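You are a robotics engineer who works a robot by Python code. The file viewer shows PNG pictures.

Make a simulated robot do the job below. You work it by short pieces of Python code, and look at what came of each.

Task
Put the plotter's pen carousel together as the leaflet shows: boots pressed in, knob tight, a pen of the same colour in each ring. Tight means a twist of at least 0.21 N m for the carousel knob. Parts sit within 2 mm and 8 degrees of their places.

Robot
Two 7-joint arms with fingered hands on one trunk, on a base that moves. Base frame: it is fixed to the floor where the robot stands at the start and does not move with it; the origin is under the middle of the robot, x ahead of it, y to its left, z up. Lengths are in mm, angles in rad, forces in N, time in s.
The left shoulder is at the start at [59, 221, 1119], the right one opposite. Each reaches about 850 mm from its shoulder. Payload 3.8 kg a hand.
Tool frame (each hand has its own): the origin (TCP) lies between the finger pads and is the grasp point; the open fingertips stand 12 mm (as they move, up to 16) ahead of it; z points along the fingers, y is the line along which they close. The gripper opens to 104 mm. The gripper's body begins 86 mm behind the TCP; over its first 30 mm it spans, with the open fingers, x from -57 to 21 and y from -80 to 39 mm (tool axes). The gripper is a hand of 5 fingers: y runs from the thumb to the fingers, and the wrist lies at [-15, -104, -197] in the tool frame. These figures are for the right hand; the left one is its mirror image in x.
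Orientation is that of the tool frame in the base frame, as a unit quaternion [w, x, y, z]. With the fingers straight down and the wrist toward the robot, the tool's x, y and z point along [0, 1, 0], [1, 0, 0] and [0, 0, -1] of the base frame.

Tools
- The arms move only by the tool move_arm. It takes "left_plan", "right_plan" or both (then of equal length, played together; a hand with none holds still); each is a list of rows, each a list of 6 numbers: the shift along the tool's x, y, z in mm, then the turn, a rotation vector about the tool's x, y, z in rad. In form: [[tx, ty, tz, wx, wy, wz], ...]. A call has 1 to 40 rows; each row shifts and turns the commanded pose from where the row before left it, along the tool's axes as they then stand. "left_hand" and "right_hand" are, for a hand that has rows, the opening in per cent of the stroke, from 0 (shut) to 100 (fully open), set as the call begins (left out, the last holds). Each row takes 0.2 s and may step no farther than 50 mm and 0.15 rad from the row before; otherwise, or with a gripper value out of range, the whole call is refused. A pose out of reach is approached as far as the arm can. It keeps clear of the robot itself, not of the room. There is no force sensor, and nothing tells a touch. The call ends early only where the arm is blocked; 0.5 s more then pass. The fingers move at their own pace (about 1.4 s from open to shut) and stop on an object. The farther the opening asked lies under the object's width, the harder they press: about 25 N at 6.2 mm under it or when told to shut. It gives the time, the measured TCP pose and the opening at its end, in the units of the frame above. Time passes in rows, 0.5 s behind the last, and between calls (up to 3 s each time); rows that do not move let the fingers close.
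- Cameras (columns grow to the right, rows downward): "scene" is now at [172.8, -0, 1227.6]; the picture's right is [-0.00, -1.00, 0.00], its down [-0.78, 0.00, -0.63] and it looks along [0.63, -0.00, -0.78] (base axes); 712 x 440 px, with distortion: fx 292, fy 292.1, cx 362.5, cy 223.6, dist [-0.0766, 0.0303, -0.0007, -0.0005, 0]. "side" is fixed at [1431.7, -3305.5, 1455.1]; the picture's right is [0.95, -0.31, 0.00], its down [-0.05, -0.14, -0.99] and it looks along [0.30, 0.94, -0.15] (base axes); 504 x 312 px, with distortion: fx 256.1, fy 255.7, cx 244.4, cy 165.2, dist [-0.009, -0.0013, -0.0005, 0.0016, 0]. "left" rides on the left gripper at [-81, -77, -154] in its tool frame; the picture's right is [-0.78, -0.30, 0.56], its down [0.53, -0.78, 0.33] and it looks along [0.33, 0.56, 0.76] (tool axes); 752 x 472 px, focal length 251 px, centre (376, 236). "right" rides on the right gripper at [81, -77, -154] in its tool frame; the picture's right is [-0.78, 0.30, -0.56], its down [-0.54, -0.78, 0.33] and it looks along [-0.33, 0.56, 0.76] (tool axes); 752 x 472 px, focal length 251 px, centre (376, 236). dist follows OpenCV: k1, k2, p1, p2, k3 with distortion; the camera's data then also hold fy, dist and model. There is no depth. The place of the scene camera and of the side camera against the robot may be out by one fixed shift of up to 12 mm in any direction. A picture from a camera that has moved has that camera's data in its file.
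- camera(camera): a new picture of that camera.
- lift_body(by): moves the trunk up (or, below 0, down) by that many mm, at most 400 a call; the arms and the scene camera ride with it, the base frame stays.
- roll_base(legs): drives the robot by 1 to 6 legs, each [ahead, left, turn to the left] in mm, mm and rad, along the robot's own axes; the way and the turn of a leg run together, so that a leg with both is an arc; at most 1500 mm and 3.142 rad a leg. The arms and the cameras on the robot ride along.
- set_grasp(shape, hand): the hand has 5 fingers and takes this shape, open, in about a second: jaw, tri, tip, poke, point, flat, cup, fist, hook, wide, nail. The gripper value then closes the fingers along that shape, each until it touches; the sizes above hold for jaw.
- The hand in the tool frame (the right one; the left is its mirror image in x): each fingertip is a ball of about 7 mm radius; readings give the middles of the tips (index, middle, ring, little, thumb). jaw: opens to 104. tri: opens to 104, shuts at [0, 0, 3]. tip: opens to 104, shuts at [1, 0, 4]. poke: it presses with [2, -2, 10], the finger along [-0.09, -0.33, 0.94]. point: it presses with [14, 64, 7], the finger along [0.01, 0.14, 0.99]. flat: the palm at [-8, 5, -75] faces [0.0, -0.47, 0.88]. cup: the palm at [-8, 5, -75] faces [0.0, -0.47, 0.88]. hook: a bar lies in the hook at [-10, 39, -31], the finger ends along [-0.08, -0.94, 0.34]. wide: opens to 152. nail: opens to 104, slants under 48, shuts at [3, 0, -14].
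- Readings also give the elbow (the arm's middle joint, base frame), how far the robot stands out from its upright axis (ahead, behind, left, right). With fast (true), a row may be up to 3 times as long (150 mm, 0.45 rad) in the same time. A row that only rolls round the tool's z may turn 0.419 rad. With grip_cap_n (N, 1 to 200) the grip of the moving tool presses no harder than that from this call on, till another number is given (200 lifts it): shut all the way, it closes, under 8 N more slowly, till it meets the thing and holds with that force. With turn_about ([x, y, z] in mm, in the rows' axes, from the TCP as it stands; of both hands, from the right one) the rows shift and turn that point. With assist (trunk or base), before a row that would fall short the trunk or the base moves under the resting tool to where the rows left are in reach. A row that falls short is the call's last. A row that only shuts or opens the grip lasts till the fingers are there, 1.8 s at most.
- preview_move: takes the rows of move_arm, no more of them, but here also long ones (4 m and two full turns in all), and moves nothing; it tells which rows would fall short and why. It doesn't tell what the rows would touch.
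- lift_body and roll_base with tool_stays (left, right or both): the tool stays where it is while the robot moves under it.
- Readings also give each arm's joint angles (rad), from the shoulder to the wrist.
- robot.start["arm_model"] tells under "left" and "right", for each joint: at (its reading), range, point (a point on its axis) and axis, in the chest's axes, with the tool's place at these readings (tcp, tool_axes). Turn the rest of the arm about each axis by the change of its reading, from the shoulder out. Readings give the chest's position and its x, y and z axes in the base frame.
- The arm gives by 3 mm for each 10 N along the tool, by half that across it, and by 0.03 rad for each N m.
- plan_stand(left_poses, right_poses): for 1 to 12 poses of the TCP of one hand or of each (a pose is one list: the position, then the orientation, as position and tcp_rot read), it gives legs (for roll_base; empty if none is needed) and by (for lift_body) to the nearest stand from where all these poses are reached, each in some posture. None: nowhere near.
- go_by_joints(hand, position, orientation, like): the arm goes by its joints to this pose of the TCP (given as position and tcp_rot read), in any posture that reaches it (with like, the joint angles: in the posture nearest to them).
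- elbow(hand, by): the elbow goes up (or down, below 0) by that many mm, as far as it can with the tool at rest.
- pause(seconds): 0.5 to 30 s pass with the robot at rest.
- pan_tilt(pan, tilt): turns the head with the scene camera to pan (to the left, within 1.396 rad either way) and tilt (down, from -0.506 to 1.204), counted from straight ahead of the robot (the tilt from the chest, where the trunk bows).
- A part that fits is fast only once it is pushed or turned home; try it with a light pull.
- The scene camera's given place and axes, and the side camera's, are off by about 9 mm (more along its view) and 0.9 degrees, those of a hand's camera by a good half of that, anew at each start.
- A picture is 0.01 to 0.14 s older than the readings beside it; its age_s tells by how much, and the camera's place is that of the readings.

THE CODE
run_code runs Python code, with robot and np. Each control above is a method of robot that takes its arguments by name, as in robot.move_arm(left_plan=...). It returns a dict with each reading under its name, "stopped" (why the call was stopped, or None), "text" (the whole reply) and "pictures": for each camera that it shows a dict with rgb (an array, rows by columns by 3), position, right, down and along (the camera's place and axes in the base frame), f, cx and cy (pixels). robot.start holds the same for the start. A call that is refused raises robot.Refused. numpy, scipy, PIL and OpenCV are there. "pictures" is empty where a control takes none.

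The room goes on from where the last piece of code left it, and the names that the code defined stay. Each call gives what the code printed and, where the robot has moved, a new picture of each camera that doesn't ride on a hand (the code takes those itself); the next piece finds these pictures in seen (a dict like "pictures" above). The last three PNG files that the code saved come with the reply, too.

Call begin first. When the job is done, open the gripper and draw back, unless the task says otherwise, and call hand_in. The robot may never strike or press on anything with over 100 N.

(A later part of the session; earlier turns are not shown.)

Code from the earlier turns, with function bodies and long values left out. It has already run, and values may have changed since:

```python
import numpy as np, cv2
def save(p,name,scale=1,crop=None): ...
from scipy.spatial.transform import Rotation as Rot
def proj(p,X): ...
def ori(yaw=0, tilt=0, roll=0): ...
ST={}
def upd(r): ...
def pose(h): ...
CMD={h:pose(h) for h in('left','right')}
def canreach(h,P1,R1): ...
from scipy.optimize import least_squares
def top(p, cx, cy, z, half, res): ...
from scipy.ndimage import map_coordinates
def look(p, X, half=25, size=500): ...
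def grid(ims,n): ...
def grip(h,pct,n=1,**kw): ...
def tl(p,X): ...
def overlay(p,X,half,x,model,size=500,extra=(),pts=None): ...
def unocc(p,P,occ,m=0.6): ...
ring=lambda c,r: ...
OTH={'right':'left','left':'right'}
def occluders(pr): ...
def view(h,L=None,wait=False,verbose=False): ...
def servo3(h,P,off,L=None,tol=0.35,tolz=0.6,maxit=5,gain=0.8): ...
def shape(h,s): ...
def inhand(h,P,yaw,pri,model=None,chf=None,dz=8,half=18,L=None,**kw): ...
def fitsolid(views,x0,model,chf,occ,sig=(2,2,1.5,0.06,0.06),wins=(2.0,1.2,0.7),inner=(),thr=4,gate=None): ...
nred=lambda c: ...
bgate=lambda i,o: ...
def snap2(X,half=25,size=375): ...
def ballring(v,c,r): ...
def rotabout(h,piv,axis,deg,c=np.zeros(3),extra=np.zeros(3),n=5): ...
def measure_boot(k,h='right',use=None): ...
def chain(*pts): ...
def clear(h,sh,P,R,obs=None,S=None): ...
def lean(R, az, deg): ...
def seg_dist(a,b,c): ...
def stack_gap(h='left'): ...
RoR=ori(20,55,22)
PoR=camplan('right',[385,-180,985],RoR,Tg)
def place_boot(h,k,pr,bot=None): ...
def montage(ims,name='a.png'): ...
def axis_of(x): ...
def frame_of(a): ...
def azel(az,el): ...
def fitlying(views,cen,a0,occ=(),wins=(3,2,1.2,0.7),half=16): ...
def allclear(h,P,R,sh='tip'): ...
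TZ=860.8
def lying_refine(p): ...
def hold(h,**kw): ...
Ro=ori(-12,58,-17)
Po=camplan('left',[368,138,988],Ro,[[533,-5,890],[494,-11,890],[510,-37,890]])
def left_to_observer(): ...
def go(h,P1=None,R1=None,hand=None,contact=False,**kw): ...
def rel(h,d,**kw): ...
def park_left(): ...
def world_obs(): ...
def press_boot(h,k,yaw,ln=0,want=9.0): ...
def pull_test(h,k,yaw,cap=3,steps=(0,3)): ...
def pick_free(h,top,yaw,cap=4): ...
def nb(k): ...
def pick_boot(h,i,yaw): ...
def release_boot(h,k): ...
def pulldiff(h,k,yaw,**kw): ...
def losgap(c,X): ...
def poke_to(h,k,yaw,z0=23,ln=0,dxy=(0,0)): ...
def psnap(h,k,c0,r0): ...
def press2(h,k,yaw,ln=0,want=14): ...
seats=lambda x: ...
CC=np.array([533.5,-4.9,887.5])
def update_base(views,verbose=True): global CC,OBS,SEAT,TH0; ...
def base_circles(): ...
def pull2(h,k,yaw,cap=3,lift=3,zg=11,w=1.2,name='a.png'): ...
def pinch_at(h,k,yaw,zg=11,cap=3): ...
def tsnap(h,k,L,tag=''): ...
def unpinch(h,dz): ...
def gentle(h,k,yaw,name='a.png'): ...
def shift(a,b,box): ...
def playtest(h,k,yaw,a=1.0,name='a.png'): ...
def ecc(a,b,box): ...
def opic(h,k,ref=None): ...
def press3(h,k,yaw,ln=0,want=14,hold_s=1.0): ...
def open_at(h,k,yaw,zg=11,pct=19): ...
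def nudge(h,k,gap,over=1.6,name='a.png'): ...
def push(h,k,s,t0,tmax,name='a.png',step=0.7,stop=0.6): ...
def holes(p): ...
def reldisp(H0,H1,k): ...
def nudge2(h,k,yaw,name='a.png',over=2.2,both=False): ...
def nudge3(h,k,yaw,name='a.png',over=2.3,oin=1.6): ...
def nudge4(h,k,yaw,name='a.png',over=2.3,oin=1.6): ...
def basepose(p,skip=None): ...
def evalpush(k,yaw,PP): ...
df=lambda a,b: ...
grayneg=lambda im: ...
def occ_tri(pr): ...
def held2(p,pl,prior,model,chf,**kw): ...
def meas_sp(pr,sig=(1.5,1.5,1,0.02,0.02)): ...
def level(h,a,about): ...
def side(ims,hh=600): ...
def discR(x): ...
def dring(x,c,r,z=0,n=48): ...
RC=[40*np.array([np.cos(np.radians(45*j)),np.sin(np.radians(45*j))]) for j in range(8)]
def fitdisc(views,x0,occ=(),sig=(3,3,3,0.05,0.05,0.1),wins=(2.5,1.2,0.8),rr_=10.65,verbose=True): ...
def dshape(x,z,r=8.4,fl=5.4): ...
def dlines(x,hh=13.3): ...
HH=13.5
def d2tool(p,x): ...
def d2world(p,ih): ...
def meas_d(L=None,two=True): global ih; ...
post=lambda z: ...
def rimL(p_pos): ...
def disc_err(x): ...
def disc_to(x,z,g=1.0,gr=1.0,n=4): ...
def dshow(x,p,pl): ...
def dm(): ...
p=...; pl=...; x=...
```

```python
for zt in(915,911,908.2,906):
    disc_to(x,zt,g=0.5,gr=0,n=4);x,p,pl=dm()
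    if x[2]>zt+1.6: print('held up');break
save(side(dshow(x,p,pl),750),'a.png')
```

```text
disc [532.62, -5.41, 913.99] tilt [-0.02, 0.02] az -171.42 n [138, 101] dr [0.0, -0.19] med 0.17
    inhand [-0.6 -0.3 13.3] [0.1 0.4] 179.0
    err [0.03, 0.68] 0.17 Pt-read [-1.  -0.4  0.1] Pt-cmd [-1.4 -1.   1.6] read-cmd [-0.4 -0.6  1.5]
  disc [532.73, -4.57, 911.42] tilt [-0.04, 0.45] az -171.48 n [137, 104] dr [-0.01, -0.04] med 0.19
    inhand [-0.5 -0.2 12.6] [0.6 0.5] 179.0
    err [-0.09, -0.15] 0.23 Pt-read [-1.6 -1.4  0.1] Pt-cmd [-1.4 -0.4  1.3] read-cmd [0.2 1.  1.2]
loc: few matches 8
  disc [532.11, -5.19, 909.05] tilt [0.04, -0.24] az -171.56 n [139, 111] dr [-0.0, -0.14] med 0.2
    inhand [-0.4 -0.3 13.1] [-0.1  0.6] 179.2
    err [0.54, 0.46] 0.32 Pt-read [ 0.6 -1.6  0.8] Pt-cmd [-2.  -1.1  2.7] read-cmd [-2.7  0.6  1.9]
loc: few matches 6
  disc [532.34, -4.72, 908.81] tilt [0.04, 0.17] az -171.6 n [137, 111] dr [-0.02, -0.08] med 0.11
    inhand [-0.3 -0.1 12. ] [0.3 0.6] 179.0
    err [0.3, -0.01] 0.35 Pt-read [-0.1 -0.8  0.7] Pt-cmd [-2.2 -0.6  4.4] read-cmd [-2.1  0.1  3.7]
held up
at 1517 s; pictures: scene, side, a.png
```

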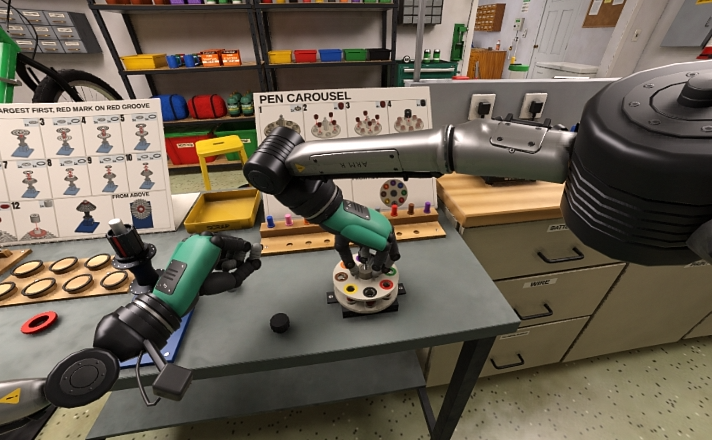

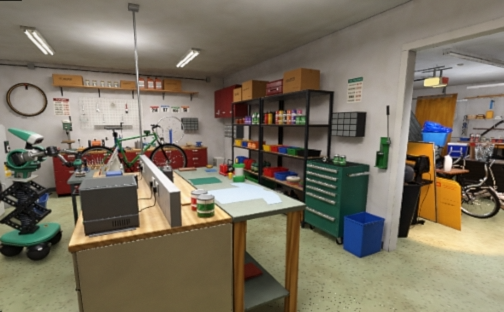

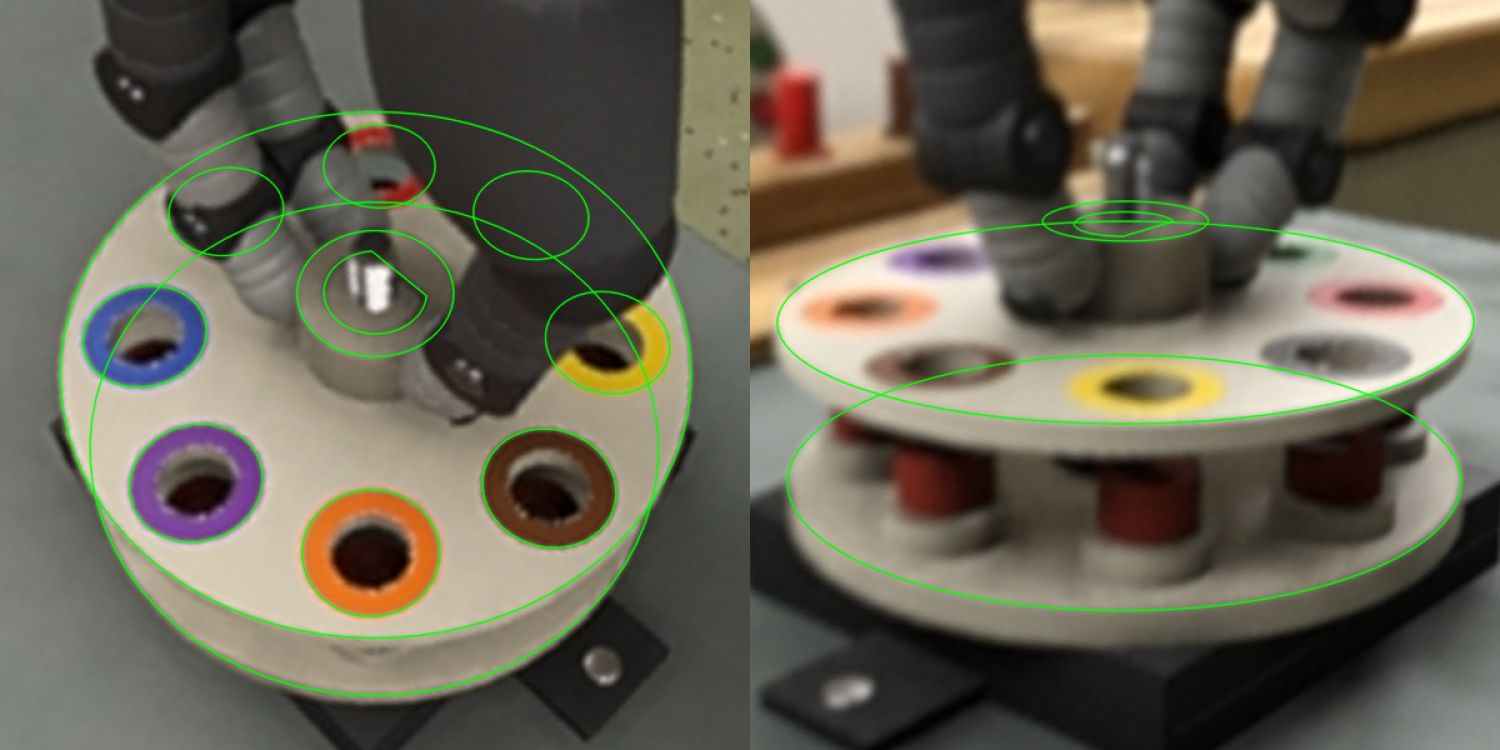

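```python
rel('right',[0,0,2.2],n=2,quiet=True);grip('right',34);upd(robot.pause(seconds=0.6))
rel('right',[0,0,30],n=5,quiet=True);rel('right',[0,0,40],quiet=True)
go('right',[CC[0],CC[1]-20,995],ori(-10,0),quiet=True);print(ST['right_joint angles'])
go('left',Po,Ro,step=20,quiet=True)
p=view('right',rimL(0),wait=True);pl=view('left',rimL(0))
XD=fitdisc([p,pl],x,occ_tri(p))
save(side([overlay(p,XD[:3],62,None,None,700,dlines(XD,HH)),look(pl,XD[:3]-[0,0,5],60,700),look(pl,XD[:3]+[0,0,15],20,700)]),'a.png')
```

```text
[2.196, 0.461, -1.836, 1.843, -1.857, 1.395, -1.552]
  disc [533.01, -5.29, 908.74] tilt [-0.03, -0.07] az -171.83 n [224, 174] dr [-0.08, 0.03] med 0.13
at 1526 s; pictures: scene, side, a.png
```

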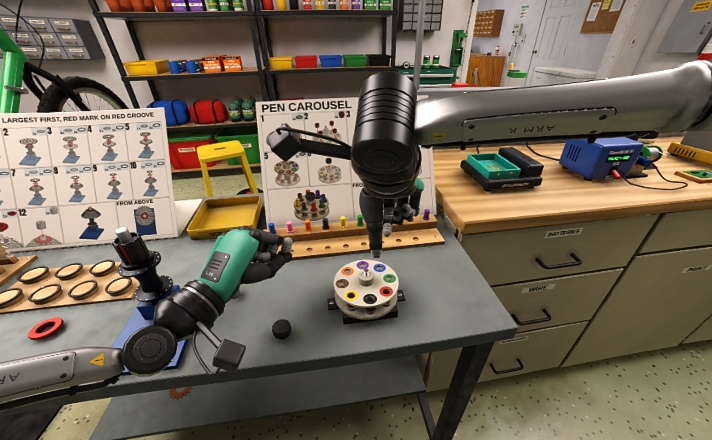

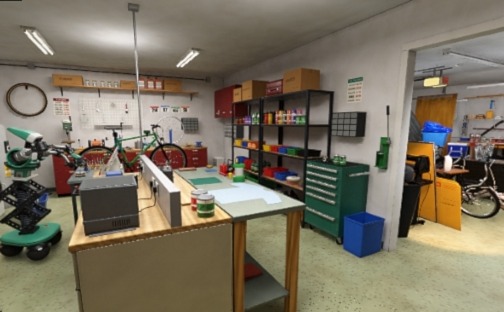

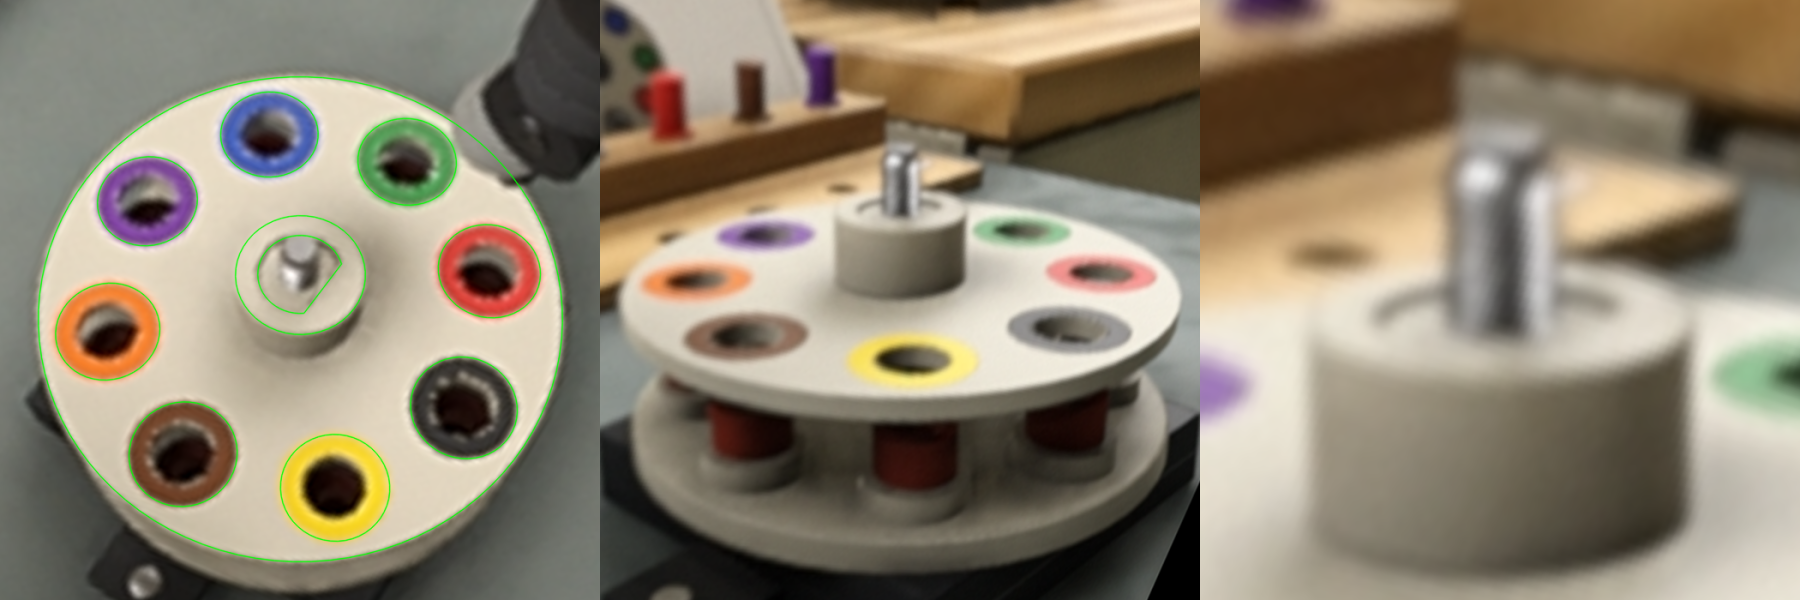

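```python
go('right',[600,-40,1130],ori(-25,35),quiet=True)
p=view('right',wait=True);save(p['rgb'],'b.png')
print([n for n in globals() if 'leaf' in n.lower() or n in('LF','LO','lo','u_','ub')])
save(look(p,[830,20,1060],170,1200),'a.png')
```

```text
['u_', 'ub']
at 1528 s; pictures: scene, side, b.png, a.png
```

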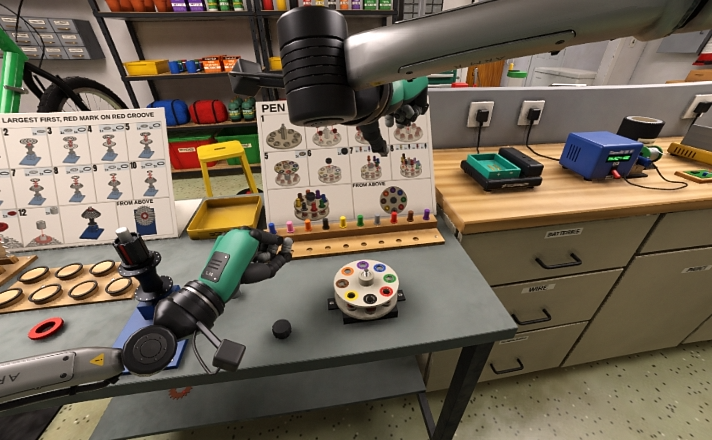

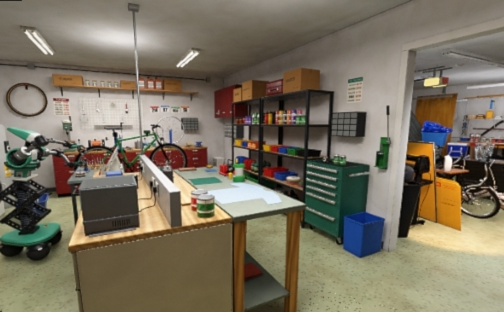

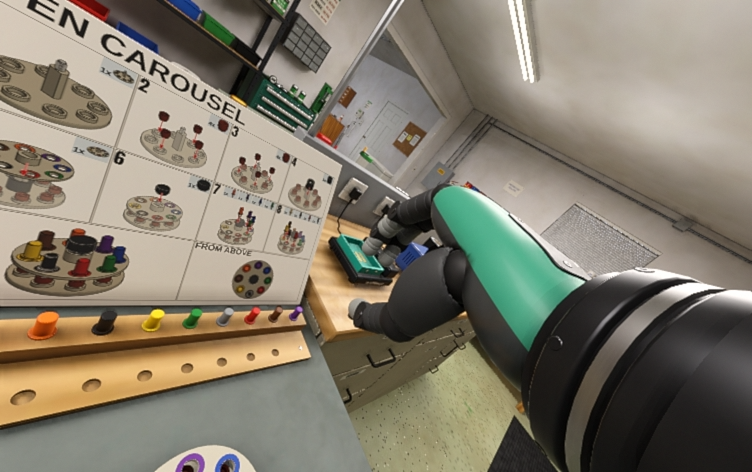

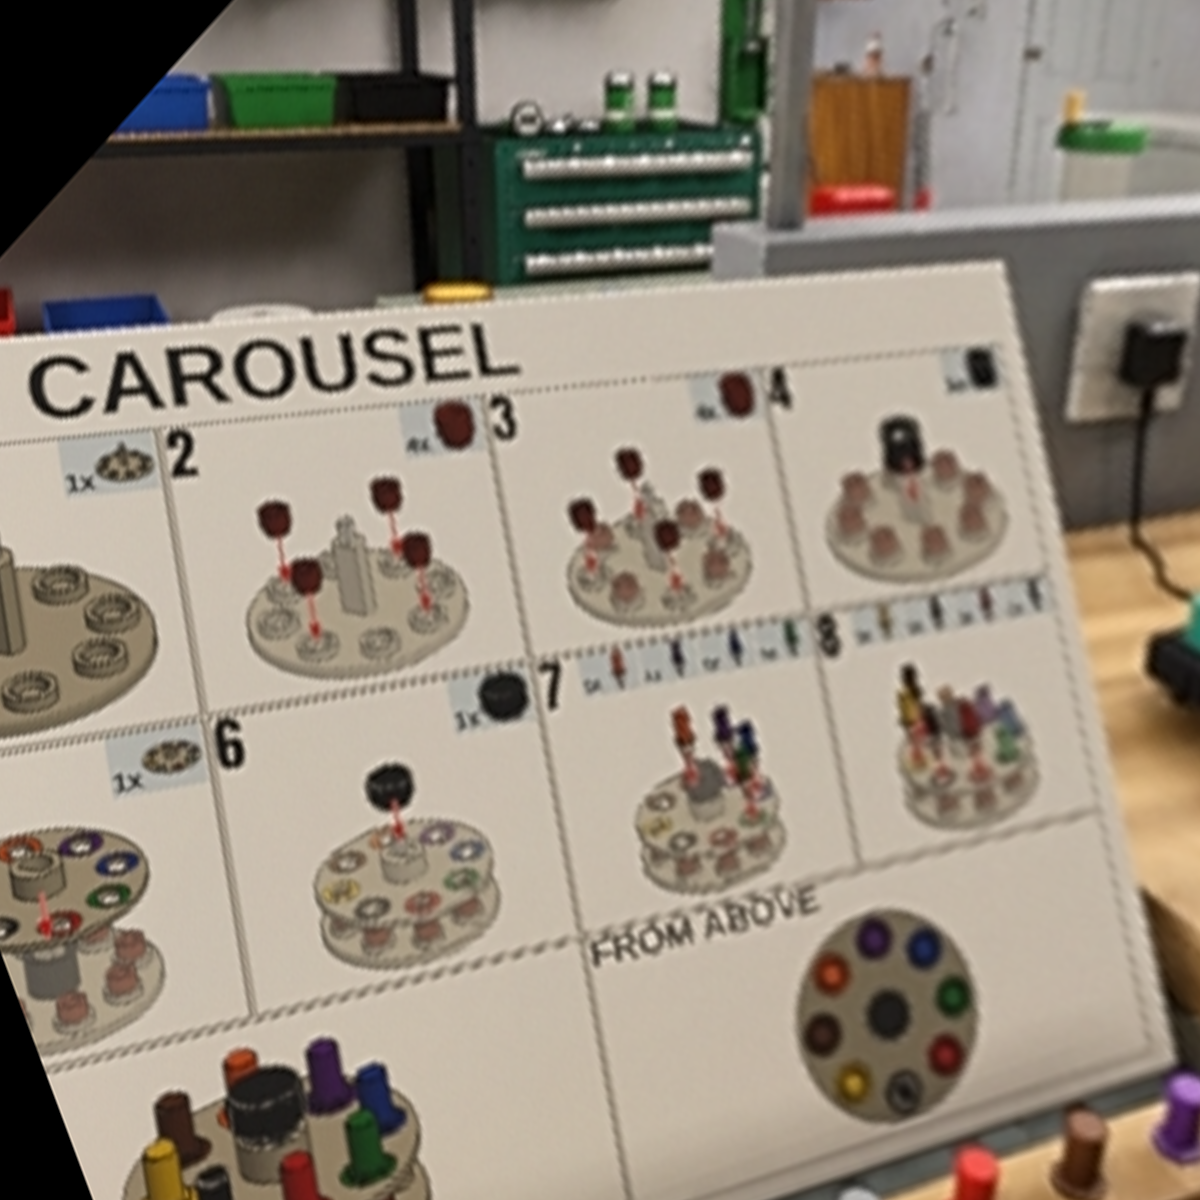

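```python
go('right',[560,-150,1080],ori(5,35),quiet=True);hold('right',grip_cap_n=200);shape('right','fist')
go('right',PoR+[0,-45,85],RoR,quiet=True);go('right',PoR+[0,-45,0],RoR,step=22,quiet=True)
rel('left',[-10,0,150],quiet=True);go('left',[520,140,1090],ori(15,25),quiet=True)
upd(robot.elbow(hand='left',by=120));print(ST['left_elbow'],ST['left_joint angles'],stack_gap())
shape('left','tri')
KN=np.array([465.1,128.5,877.])
go('left',KN+[0,0,130],ori(25,0),hand=42,quiet=True);print(ST['left_elbow'],stack_gap())
go('left',KN+[0,0,45],quiet=True,step=20);print(ST['left_elbow'],stack_gap(),ST['left_joint angles'])
p1=view('left',wait=True);pr_=view('right')
save(side([look(p1,KN-[0,0,7],25,500),look(pr_,KN-[0,0,7],25,500),top(p1,*KN,25,0.1)]),'a.png')
```

```text
[176.9, 355.2, 1352.2] [2.941, 0.543, -2.403, 2.236, 1.187, -1.145, 1.892] 330
[238.2, 387.6, 1286.1] 294
[268.2, 375.6, 1254.7] 250 [2.405, 0.642, -2.211, 2.224, 1.234, -1.33, 2.007]
at 1545 s; pictures: scene, side, a.png
```

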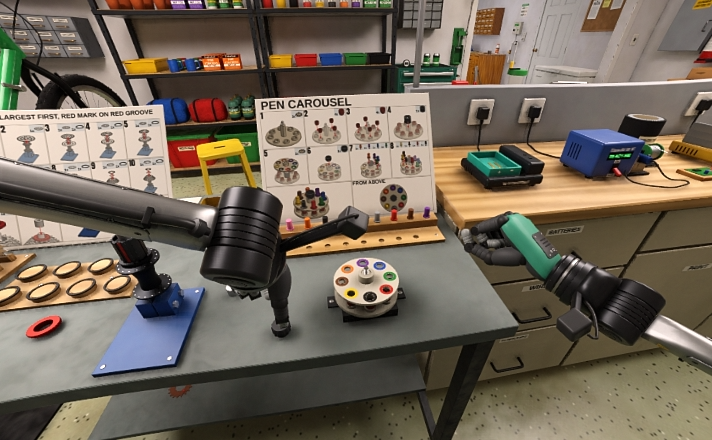

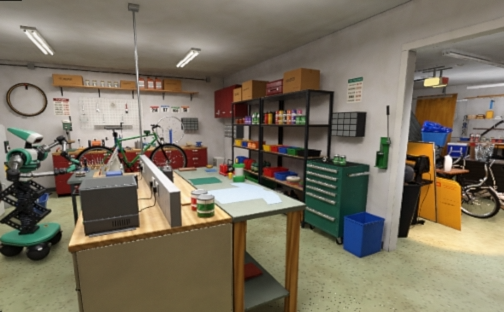

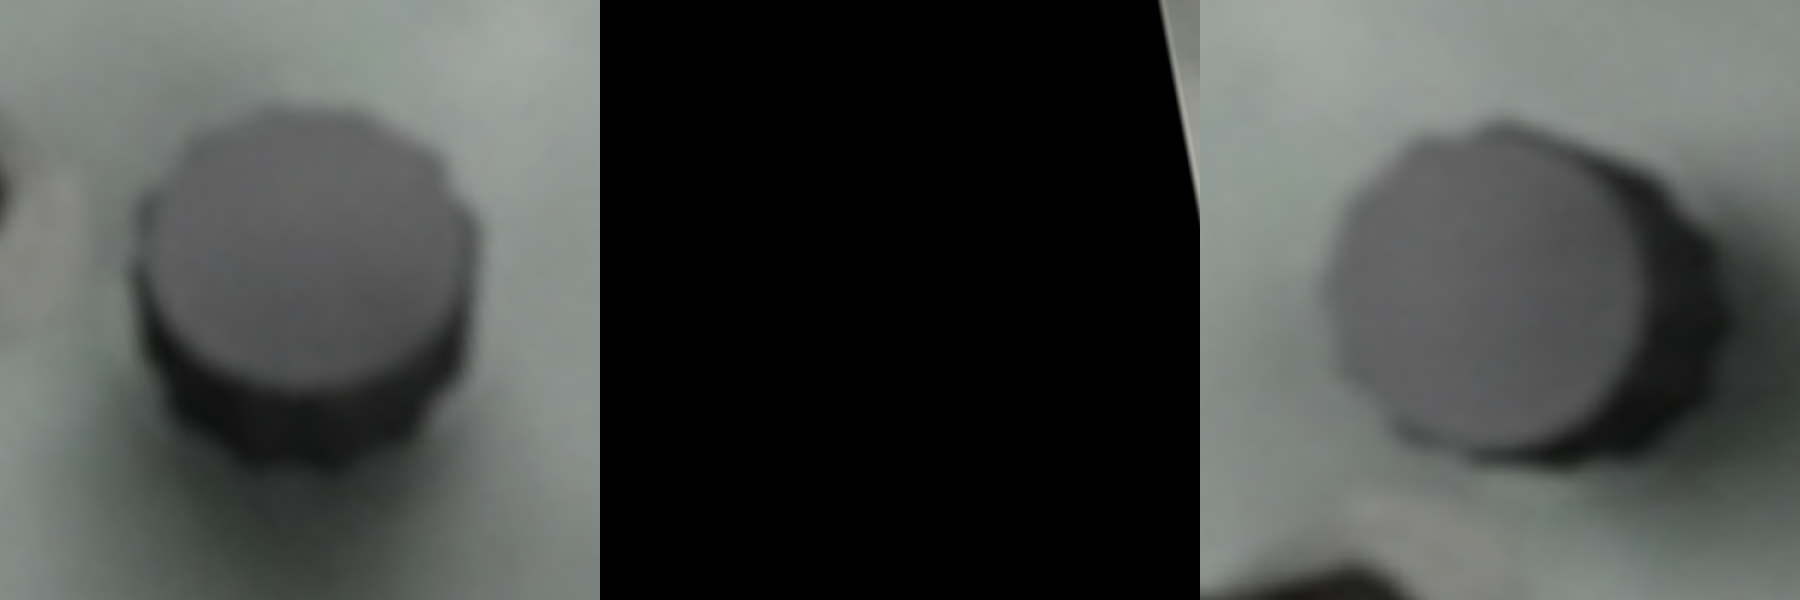

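```python
go('left',KN+[-10,-5,40],ori(-30,0),quiet=True);print(stack_gap())
p2=view('left',wait=True)
for H in(14,15,16,17,18):
    KM=[[(13.3,0),(13.9,-1),(13.9,-H)]]
    xk,pts,med=fitsolid([p1,p2],np.r_[KN[:2],TZ+H,0,0],KM,grayneg,[],sig=(2,2,2,0.001,0.001),thr=3)
    print(H,xk[:3].round(2),'bottom',round(xk[2]-H,2),round(med,3))
H=16;KM=[[(13.3,0),(13.9,-1),(13.9,-H)]]
xk,pts,med=fitsolid([p1,p2],np.r_[KN[:2],TZ+H,0,0],KM,grayneg,[],sig=(2,2,2,0.001,0.001),thr=3)
save(grid([overlay(v,xk[:3]-[0,0,8],22,xk,KM,600,[ring(xk[:3],13.1)],e) for v,e in zip([p1,p2],pts)],2),'a.png')
for y in(60,75,90,-45,-60): print(y,canreach('left',[*CC[:2],945],ori(y,0)))
```

```text
201
14 [465.6 128.7 879.1] bottom 865.07 0.293
15 [465.6 128.8 879.2] bottom 864.21 0.414
16 [465.6 128.8 879. ] bottom 862.99 0.397
17 [465.6 128.7 878.9] bottom 861.85 0.291
18 [465.5 128.6 878.9] bottom 860.88 0.267
60 True
75 True
90 True
-45 True
-60 True
at 1547 s; pictures: scene, side, a.png
```

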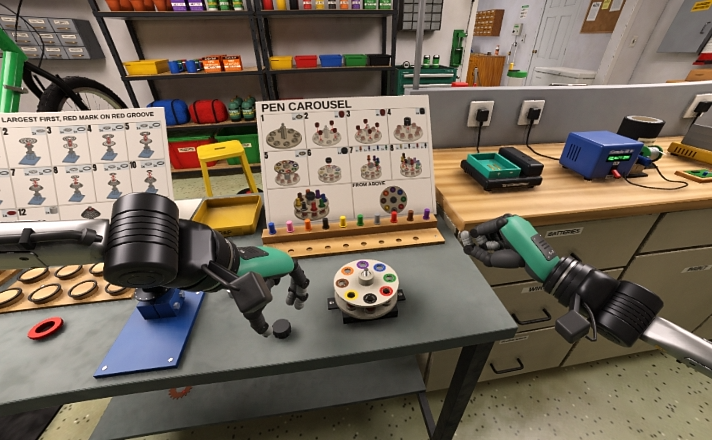

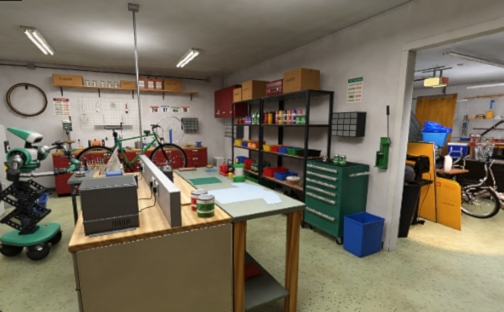

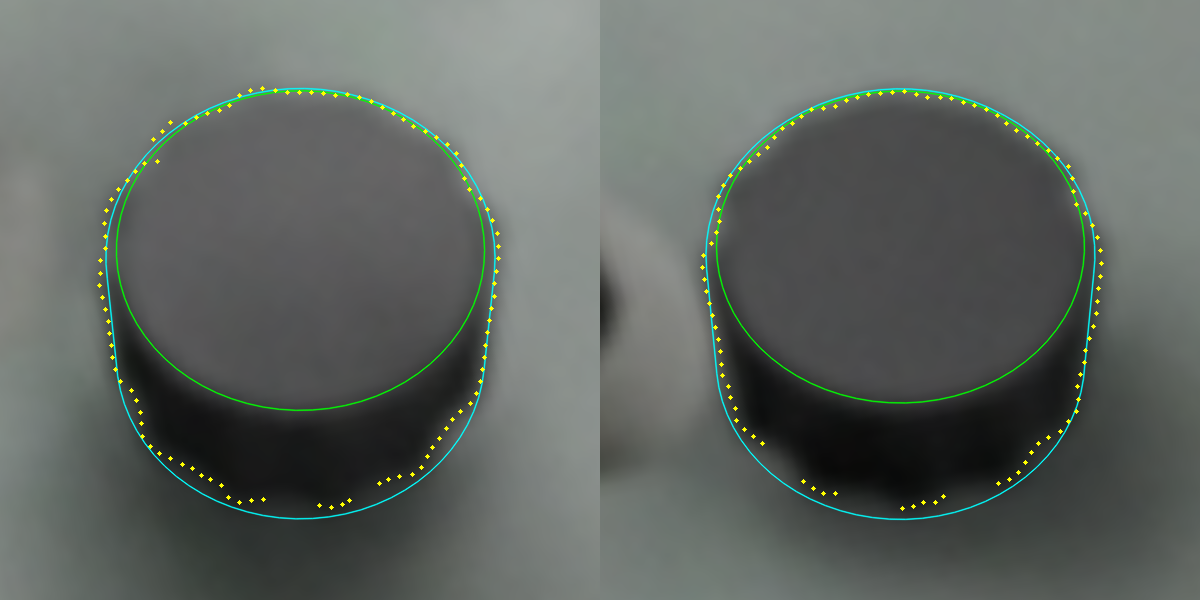

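```python
KN=np.array([465.6,128.8,878.5]);R=ori(0,0)
go('left',KN+[0,0,30],R,hand=40,quiet=True);upd(robot.pause(seconds=0.5));print(ST['left_fingertips'])
off=np.array([0,0.3,0])
p,e=servo3('left',KN+[0,0,20],off,None,tol=0.7,tolz=1.5)
KM=[[(13.1,0),(13.9,-1),(13.9,-13.5)]]
xk,pts,med=fitsolid([p],np.r_[KN,0,0],KM,grayneg,occ_tri(p),sig=(2,2,0.1,0.001,0.001),thr=3);print(xk[:3].round(2),med)
KN[:2]=xk[:2]
rel('left',np.r_[KN[:2],KN[2]+2]-(p['Pt']+p['Rt']@off),n=5,quiet=True)
p,e=servo3('left',KN+[0,0,-3],off,None,tol=0.5,tolz=0.7)
grip('left',0,grip_cap_n=8);upd(robot.pause(seconds=0.8));print(ST['left_opening'],ST['left_fingertips'])
p1=view('left')
rel('left',[0,0,20],n=4,quiet=True);rel('left',[0,0,85],quiet=True)
go('left',[CC[0],CC[1],985],ori(-10,0),quiet=True,step=30)
go('left',[CC[0],CC[1],966],quiet=True,step=10)
p2=view('left',wait=True);pl=view('right')
save(side([look(p,KN-[0,0,6],30,500),look(p1,KN-[0,0,6],30,500),look(pl,[*CC[:2],945],32,500)]),'a.png')
```

```text
[[-8.2, 28.8, 3.8], [8.8, 27.9, 4.4], [25.4, -7.0, -54.6], [35.9, -8.2, -62.3], [0.7, -28.8, 2.4]]
  servo it 1 e [-0.04, 0.55, -0.48]
[464.8 128.7 878.5] 0.3209990343975593
  servo it 2 e [0.27, -0.1, 0.19]
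22.7 [[-8.3, 17.7, 3.8], [8.2, 17.1, 4.7], [24.2, -6.8, -61.9], [36.2, -7.8, -68.4], [-1.2, -20.1, 3.4]]
at 1560 s; pictures: scene, side, a.png
```

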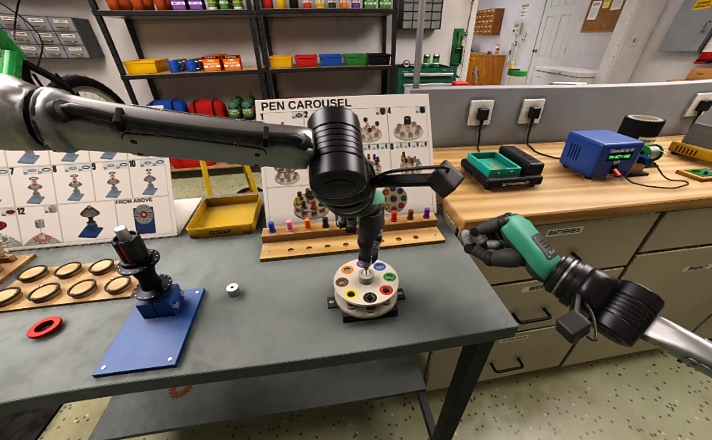

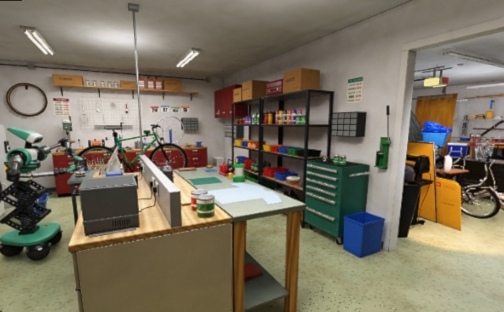

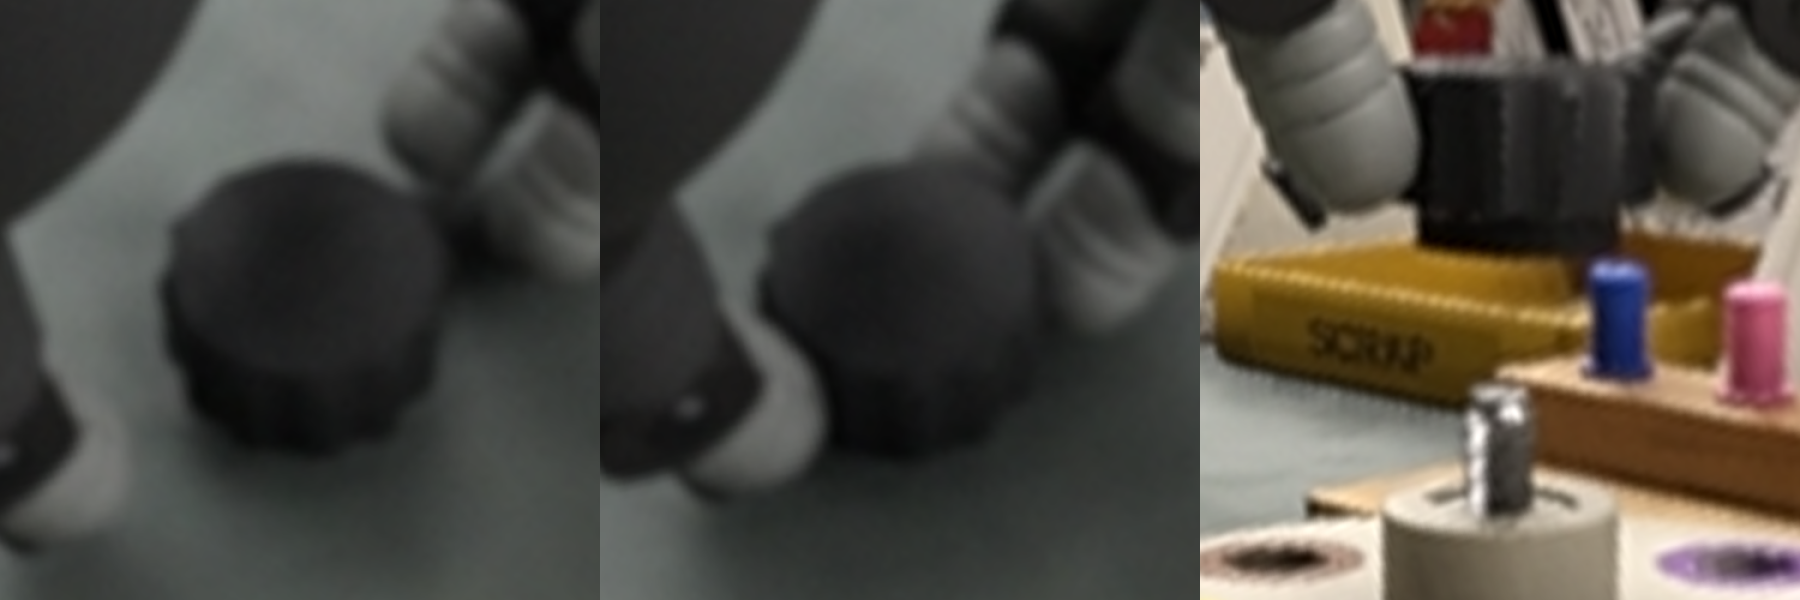

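```python
KM=[[(13.1,0),(13.9,-0.8),(13.9,-14)],[(10.5,-14),(10.5,-18.6)]]
KK=dict(thr=3,gate=lambda ci,co:(ci.mean(1)<70)&(co.mean(1)>ci.mean(1)+25))
xk,pts,prk=held2(p2,pl,(np.array([0,0,-3.]),np.array([0,0,-1.])),KM,grayneg,**KK);print(prk[0].round(2),np.degrees(prk[1][:2]))
im=[overlay(v,xk[:3]-[0,0,9],24,xk,KM,500,(),e) for v,e in zip([p2,pl],pts)]
go('left',[CC[0],CC[1],1075],quiet=True)
p3=view('left',wait=True);pl3=view('right');X=p3['Pt']-[0,0,12]
im.append((255*(look(pl3,X,24,500)/255.)**0.5).astype(np.uint8))
save(grid(im,3),'a.png')
go('left',[CC[0],CC[1],966],quiet=True,step=25)
```

```text
[ 0.3 -0.  -4.2] [3.3 3.1]
at 1563 s; pictures: scene, side, a.png
```

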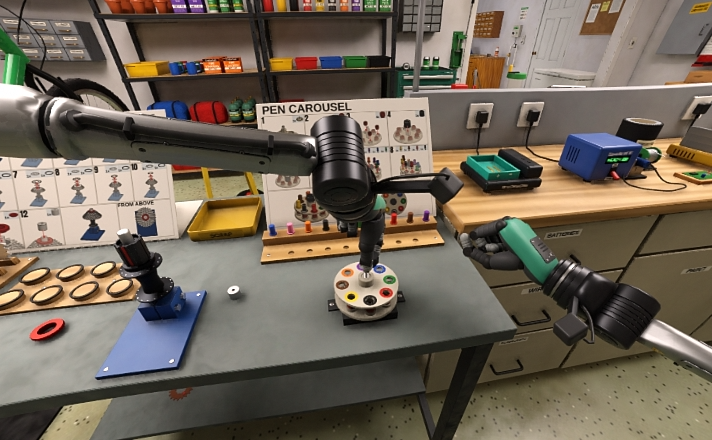

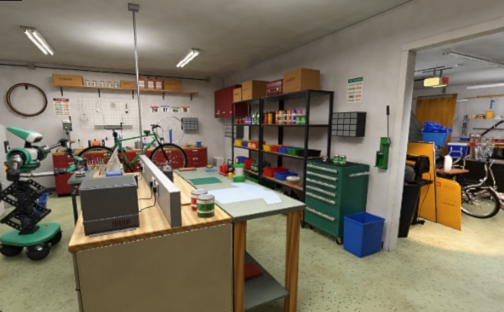

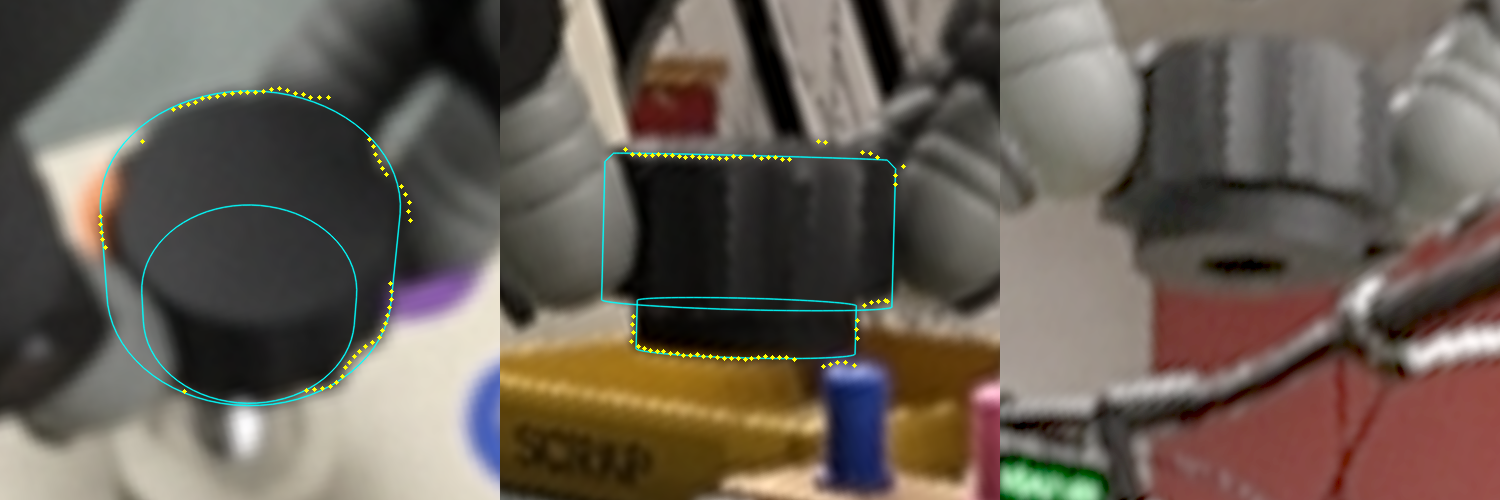

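```python
def disc_circles(x=None):
    x=XD if x is None else x
    return [dict(c=x[:3]+discR(x)@np.r_[c,0],r=10.6,pol=0,mode='g',n=20) for c in RC]+[dict(c=x[:3].copy(),r=54,pol=-1,mode='g',n=72)]
def update_disc(h,two=True,occf=None):
    global XD
    p=view(h);V_=[p,view(OTH[h])] if two else [p]
    XD=fitdisc(V_,XD,(occf or occ_tri)(p),sig=(1,1,0.05,0.001,0.001,0.03));return V_
def tcam(q,p,p0):
    Rr=p0['Rt']@p['Rt'].T;o=dict(q);o['position']=p0['Pt']+Rr@(q['position']-p['Pt'])
    for k in('right','down','along'): o[k]=Rr@q[k]
    return o
go('right',PoR+[0,-65,0],RoR,step=22,quiet=True)
PV=[]
for y in(-35,10,60):
    go('left',[CC[0],CC[1],962],ori(y,0),quiet=True);upd(robot.pause(seconds=0.5))
    if y==-35: update_disc('left')
    PV.append((view('left',disc_circles()),view('right',disc_circles())))
p0=PV[-1][0];VV=[p0]+[tcam(q,p,p0) for p,q in PV]
best=None
for rn,Hh in((10.5,18.6),(10.8,18.6),(10.8,19.2),(11,19),(10.8,20)):
    KM=[[(13.1,0),(13.9,-0.8),(13.9,-14)],[(rn,-14),(rn,-Hh)]]
    xk,pts,med=fitsolid(VV,np.r_[p0['Pt']+p0['Rt']@[0,0,-4],0,0],KM,grayneg,occ_tri(p0),**KK)
    print(rn,Hh,tl(p0,xk[:3]).round(2),np.degrees((p0['Rt'].T@axis_of(xk))[:2]),round(med,3))
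    if best is None or med<best[0]: best=(med,KM,xk,pts)
med,KM,xk,pts=best
save(grid([overlay(v,xk[:3]-[0,0,9],22,xk,KM,440,(),e) for v,e in zip(VV,pts)],4),'a.png')
```

```text
disc [533.18, -4.17, 908.69] tilt [-0.02, -0.09] az -171.88 n [149, 99] dr [-0.26, 0.16] med 0.13
10.5 18.6 [-0.3  0.1 -4.4] [3.1 2.8] 0.327
10.8 18.6 [-0.4  0.2 -4.4] [2.5 3.2] 0.356
10.8 19.2 [-0.4  0.6 -4.6] [2.1 5.5] 0.41
11 19 [-0.5  0.3 -4.6] [2.1 4.4] 0.362
10.8 20 [-0.4  0.1 -4.1] [2.2 2.3] 0.467
at 1570 s; pictures: scene, side, a.png
```

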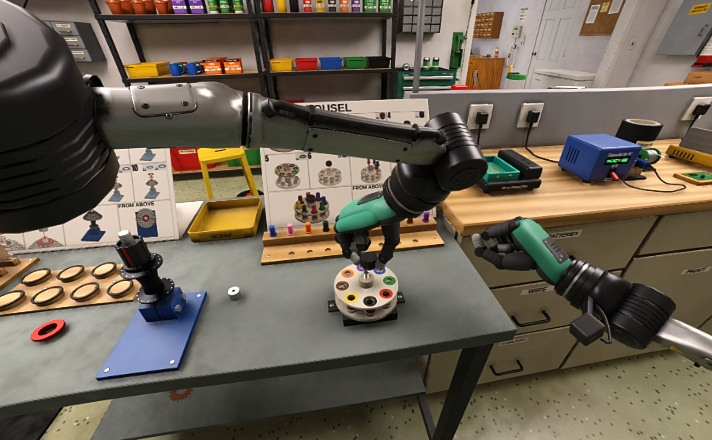

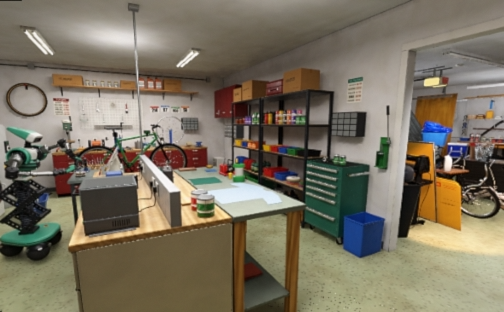

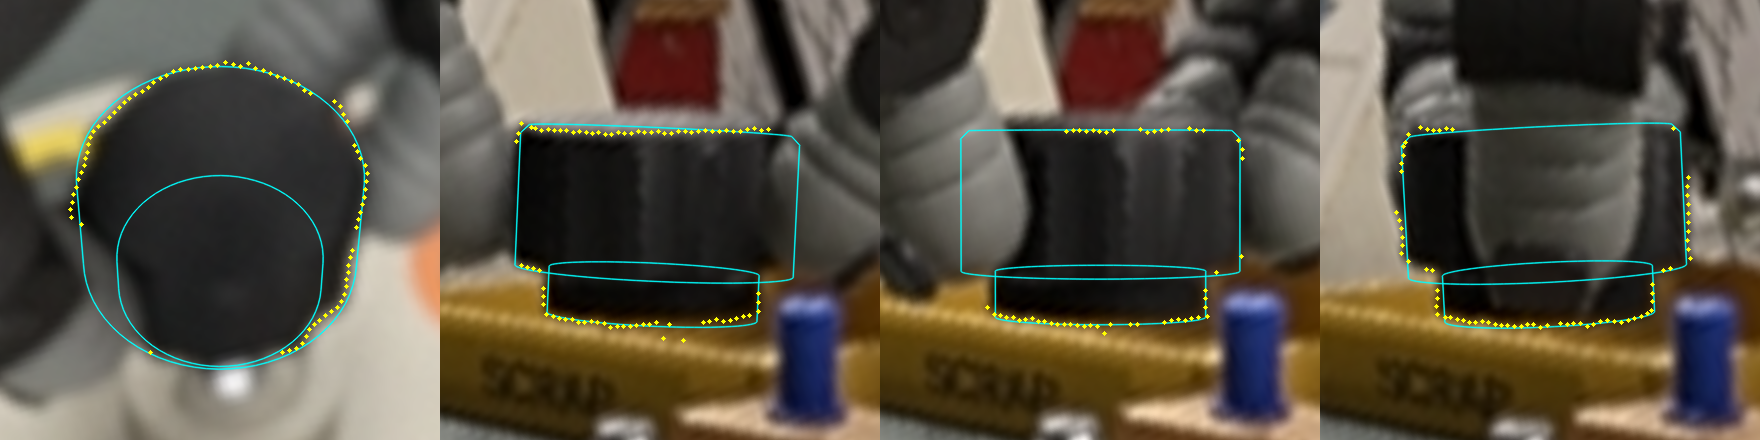

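```python
RN,HK=10.75,18.8
def knobpts(p,x):
    a=axis_of(x);e1,e2=frame_of(a);B=np.array([e1,e2,a]);d=p['position']-x[:3];d-=a*(d@a);D=np.linalg.norm(d);d/=D;s=np.cross(a,d);out=[]
    for t in np.radians(np.arange(-62,63,5)):
        u=d*np.cos(t)+s*np.sin(t);out+=[(RN*u-HK*a,-a),(13.1*u,a)]
    t=np.arccos(RN/D)
    for sg in(1,-1):
        u=d*np.cos(t)+sg*s*np.sin(t)
        for h in np.arange(15.2,18.2,0.5): out.append((RN*u-h*a,u))
    return np.array([B@o[0] for o in out]),np.array([o[1] for o in out])
def fitknob(views,x0,occ,sig=(2,2,2,0.04,0.04),own=None,wins=(1.5,0.9)):
    x=np.array(x0,float);x0=x.copy();sig=np.array(sig);BB=lambda x:np.array([*frame_of(axis_of(x)),axis_of(x)])
    for win in wins:
        M=[]
        for p in views:
            Pl,U=knobpts(p,x);Pw=x[:3]+Pl@BB(x);ok=unocc(p,Pw,occ) if len(occ) else np.ones(len(Pw),bool);g_=p['rgb'].astype(np.float32).mean(-1);m=[]
            uv=proj(p,Pw);N=proj(p,Pw+U*0.5)-uv;sc=np.linalg.norm(N,axis=1)*2;N/=np.linalg.norm(N,axis=1)[:,None]
            for i in np.where(ok)[0]:
                s=np.linspace(-1,1,25)*(win*sc[i]+0.8);Q=uv[i]+s[:,None]*N[i];v=map_coordinates(g_,[Q[:,1],Q[:,0]],order=3);g=np.gradient(v)/(s[1]-s[0]);k=g.argmax()
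                if k<2 or k>22 or g[k]<7 or v[max(k-8,0)]>75: continue
                m.append(np.r_[Q[k],N[i],Pl[i]])
            M.append(np.array(m).reshape(-1,7))
        rr=lambda y:np.concatenate([np.zeros(1)]+[((proj(p,y[:3]+m[:,4:]@BB(y))-m[:,:2])*m[:,2:4]).sum(1) for p,m in zip(views,M) if len(m)])
        for s in(1.0,0.35):
            w=1/np.sqrt(1+(rr(x)/s)**2)/0.5
            x=least_squares(lambda y:np.r_[rr(y)*w,(y-x0)/sig],x,x_scale=[1,1,1,.1,.1]).x
    return x,[m[:,:2] for m in M],np.median(np.abs(rr(x)))
for HK in(18.4,18.8,19.2,19.6):
    xk,pts,med=fitknob(VV[1:],np.r_[p0['Pt']+p0['Rt']@[0,0,-4.4],0,0],occ_tri(p0))
    print(HK,tl(p0,xk[:3]).round(2),np.degrees((p0['Rt'].T@axis_of(xk))[:2]),round(med,3),[len(q) for q in pts])
HK=18.8;xk,pts,med=fitknob(VV[1:],np.r_[p0['Pt']+p0['Rt']@[0,0,-4.4],0,0],occ_tri(p0))
KM=[[(13.1,0),(13.9,-0.8),(13.9,-14)],[(RN,-14),(RN,-HK)]]
save(grid([overlay(v,xk[:3]-[0,0,9],22,xk,KM,440,(),e) for v,e in zip(VV,[None]+pts)],4),'a.png')
```

```text
18.4 [-0.7 -0.7 -4.9] [0.7 0.4] 0.109 [61, 42, 42]
18.8 [-0.8 -0.6 -5.2] [0.3 0.4] 0.087 [59, 39, 41]
19.2 [-1.  -0.5 -5.5] [-0.4  0.8] 0.19 [59, 38, 37]
19.6 [-1.2 -0.4 -5.6] [-1.3  1.1] 0.219 [55, 41, 35]
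at 1570 s; pictures: a.png
```

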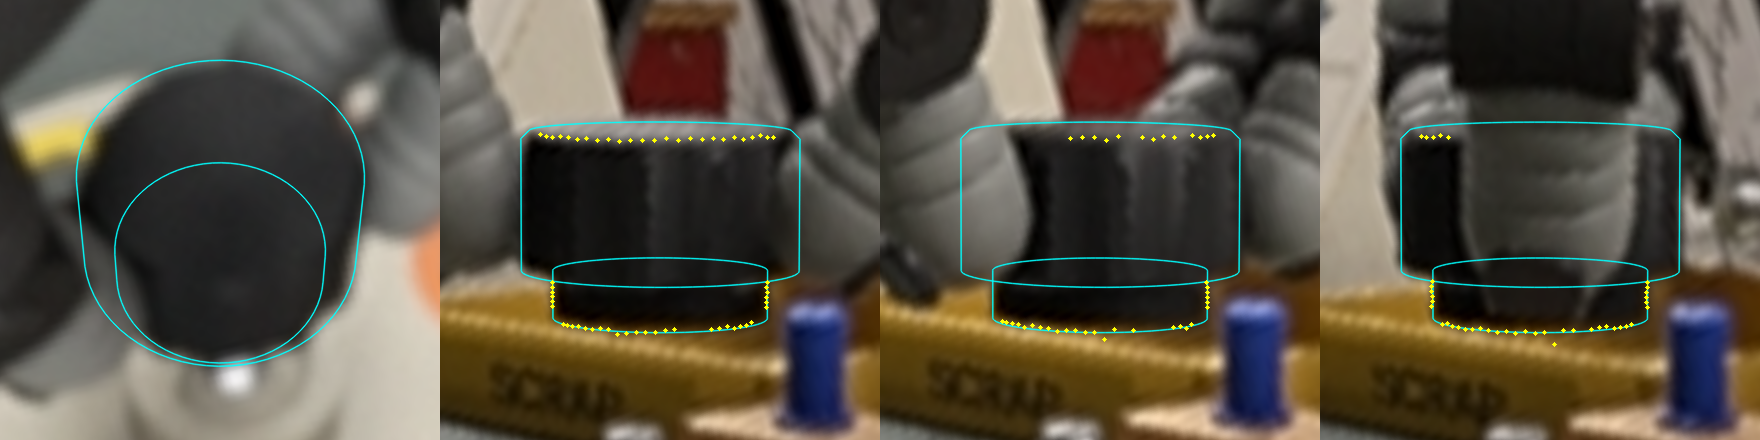

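```python
prk=(tl(p0,xk[:3]),p0['Rt'].T@axis_of(xk));kb=prk[0]-HK*prk[1];print(kb)
def ksnap(tag='',held=True,x0=None):
    p=view('left',disc_circles());pl=view('right',disc_circles())
    aw=p['Rt']@prk[1];x0=np.r_[p['Pt']+p['Rt']@prk[0],aw[:2]/aw[2]] if x0 is None else x0
    x,pts,med=fitknob([pl],x0,occ_tri(p),sig=(0.7,0.7,1.5,0.015,0.015));b=x[:3]-HK*axis_of(x)
    Rr=p['Rt']@CMD['left'][1].T;rv=np.degrees(Rot.from_matrix(Rr).as_rotvec())
    print(tag,'bot',(b-[*XD[:2],0]).round(2).tolist(),'tilt',np.degrees(x[3:]).round(1),'n',len(pts[0]),'| hand bot',(p['Pt']+p['Rt']@kb-[*XD[:2],0]).round(1),'Pt-cmd',(p['Pt']-CMD['left'][0]).round(1),'rot',rv.round(2))
    return b,p,pl,overlay(pl,[*XD[:2],936],24,x,KM,420,[ring(np.r_[XD[:2],922.2],12.85)])
p,e=servo3('left',[*XD[:2],940],kb,disc_circles(),tol=0.6,tolz=1)
p,e=servo3('left',[*XD[:2],936.3],kb,disc_circles(),tol=0.35,tolz=0.7,maxit=6,gain=0.7)
ims=[];b,p,pl,im=ksnap('hover');ims.append(im)
for dz in(-3,-2.5,-2.5):
    z0=b[2];rel('left',np.r_[(XD[:2]-b[:2])*0.4,dz],n=4,quiet=True);b,p,pl,im=ksnap('down');ims.append(im)
    if b[2]-z0>dz+1.5: break
save(grid(ims,4),'a.png')
```

```text
[-0.9 -0.8 13.6]
  servo it 2 e [-0.18, 0.09, 0.23]
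  servo it 4 e [-0.17, -0.25, -0.24]
hover bot [0.83, 0.15, 935.79] tilt [-1.   0.5] n 32 | hand bot [  0.2   0.2 936.6] Pt-cmd [ 0.4 -3.1 -1.8] rot [0.3 0.2 0.1]
down bot [0.94, 0.22, 933.86] tilt [-1.2  0.4] n 39 | hand bot [ -0.    0.3 934.2] Pt-cmd [ 0.5 -2.9 -1.3] rot [0.4 0.1 0.1]
down bot [-0.41, -0.32, 931.51] tilt [-0.8  0.5] n 39 | hand bot [ -0.7  -0.2 932.2] Pt-cmd [ 0.2 -3.4 -0.8] rot [0.3 0.2 0. ]
down bot [-0.51, -0.02, 928.82] tilt [ 0.4 -0.3] n 29 | hand bot [ -0.4  -0.2 929.6] Pt-cmd [ 0.4 -3.5 -0.8] rot [0.4 0.1 0.1]
at 1577 s; pictures: scene, side, a.png
```

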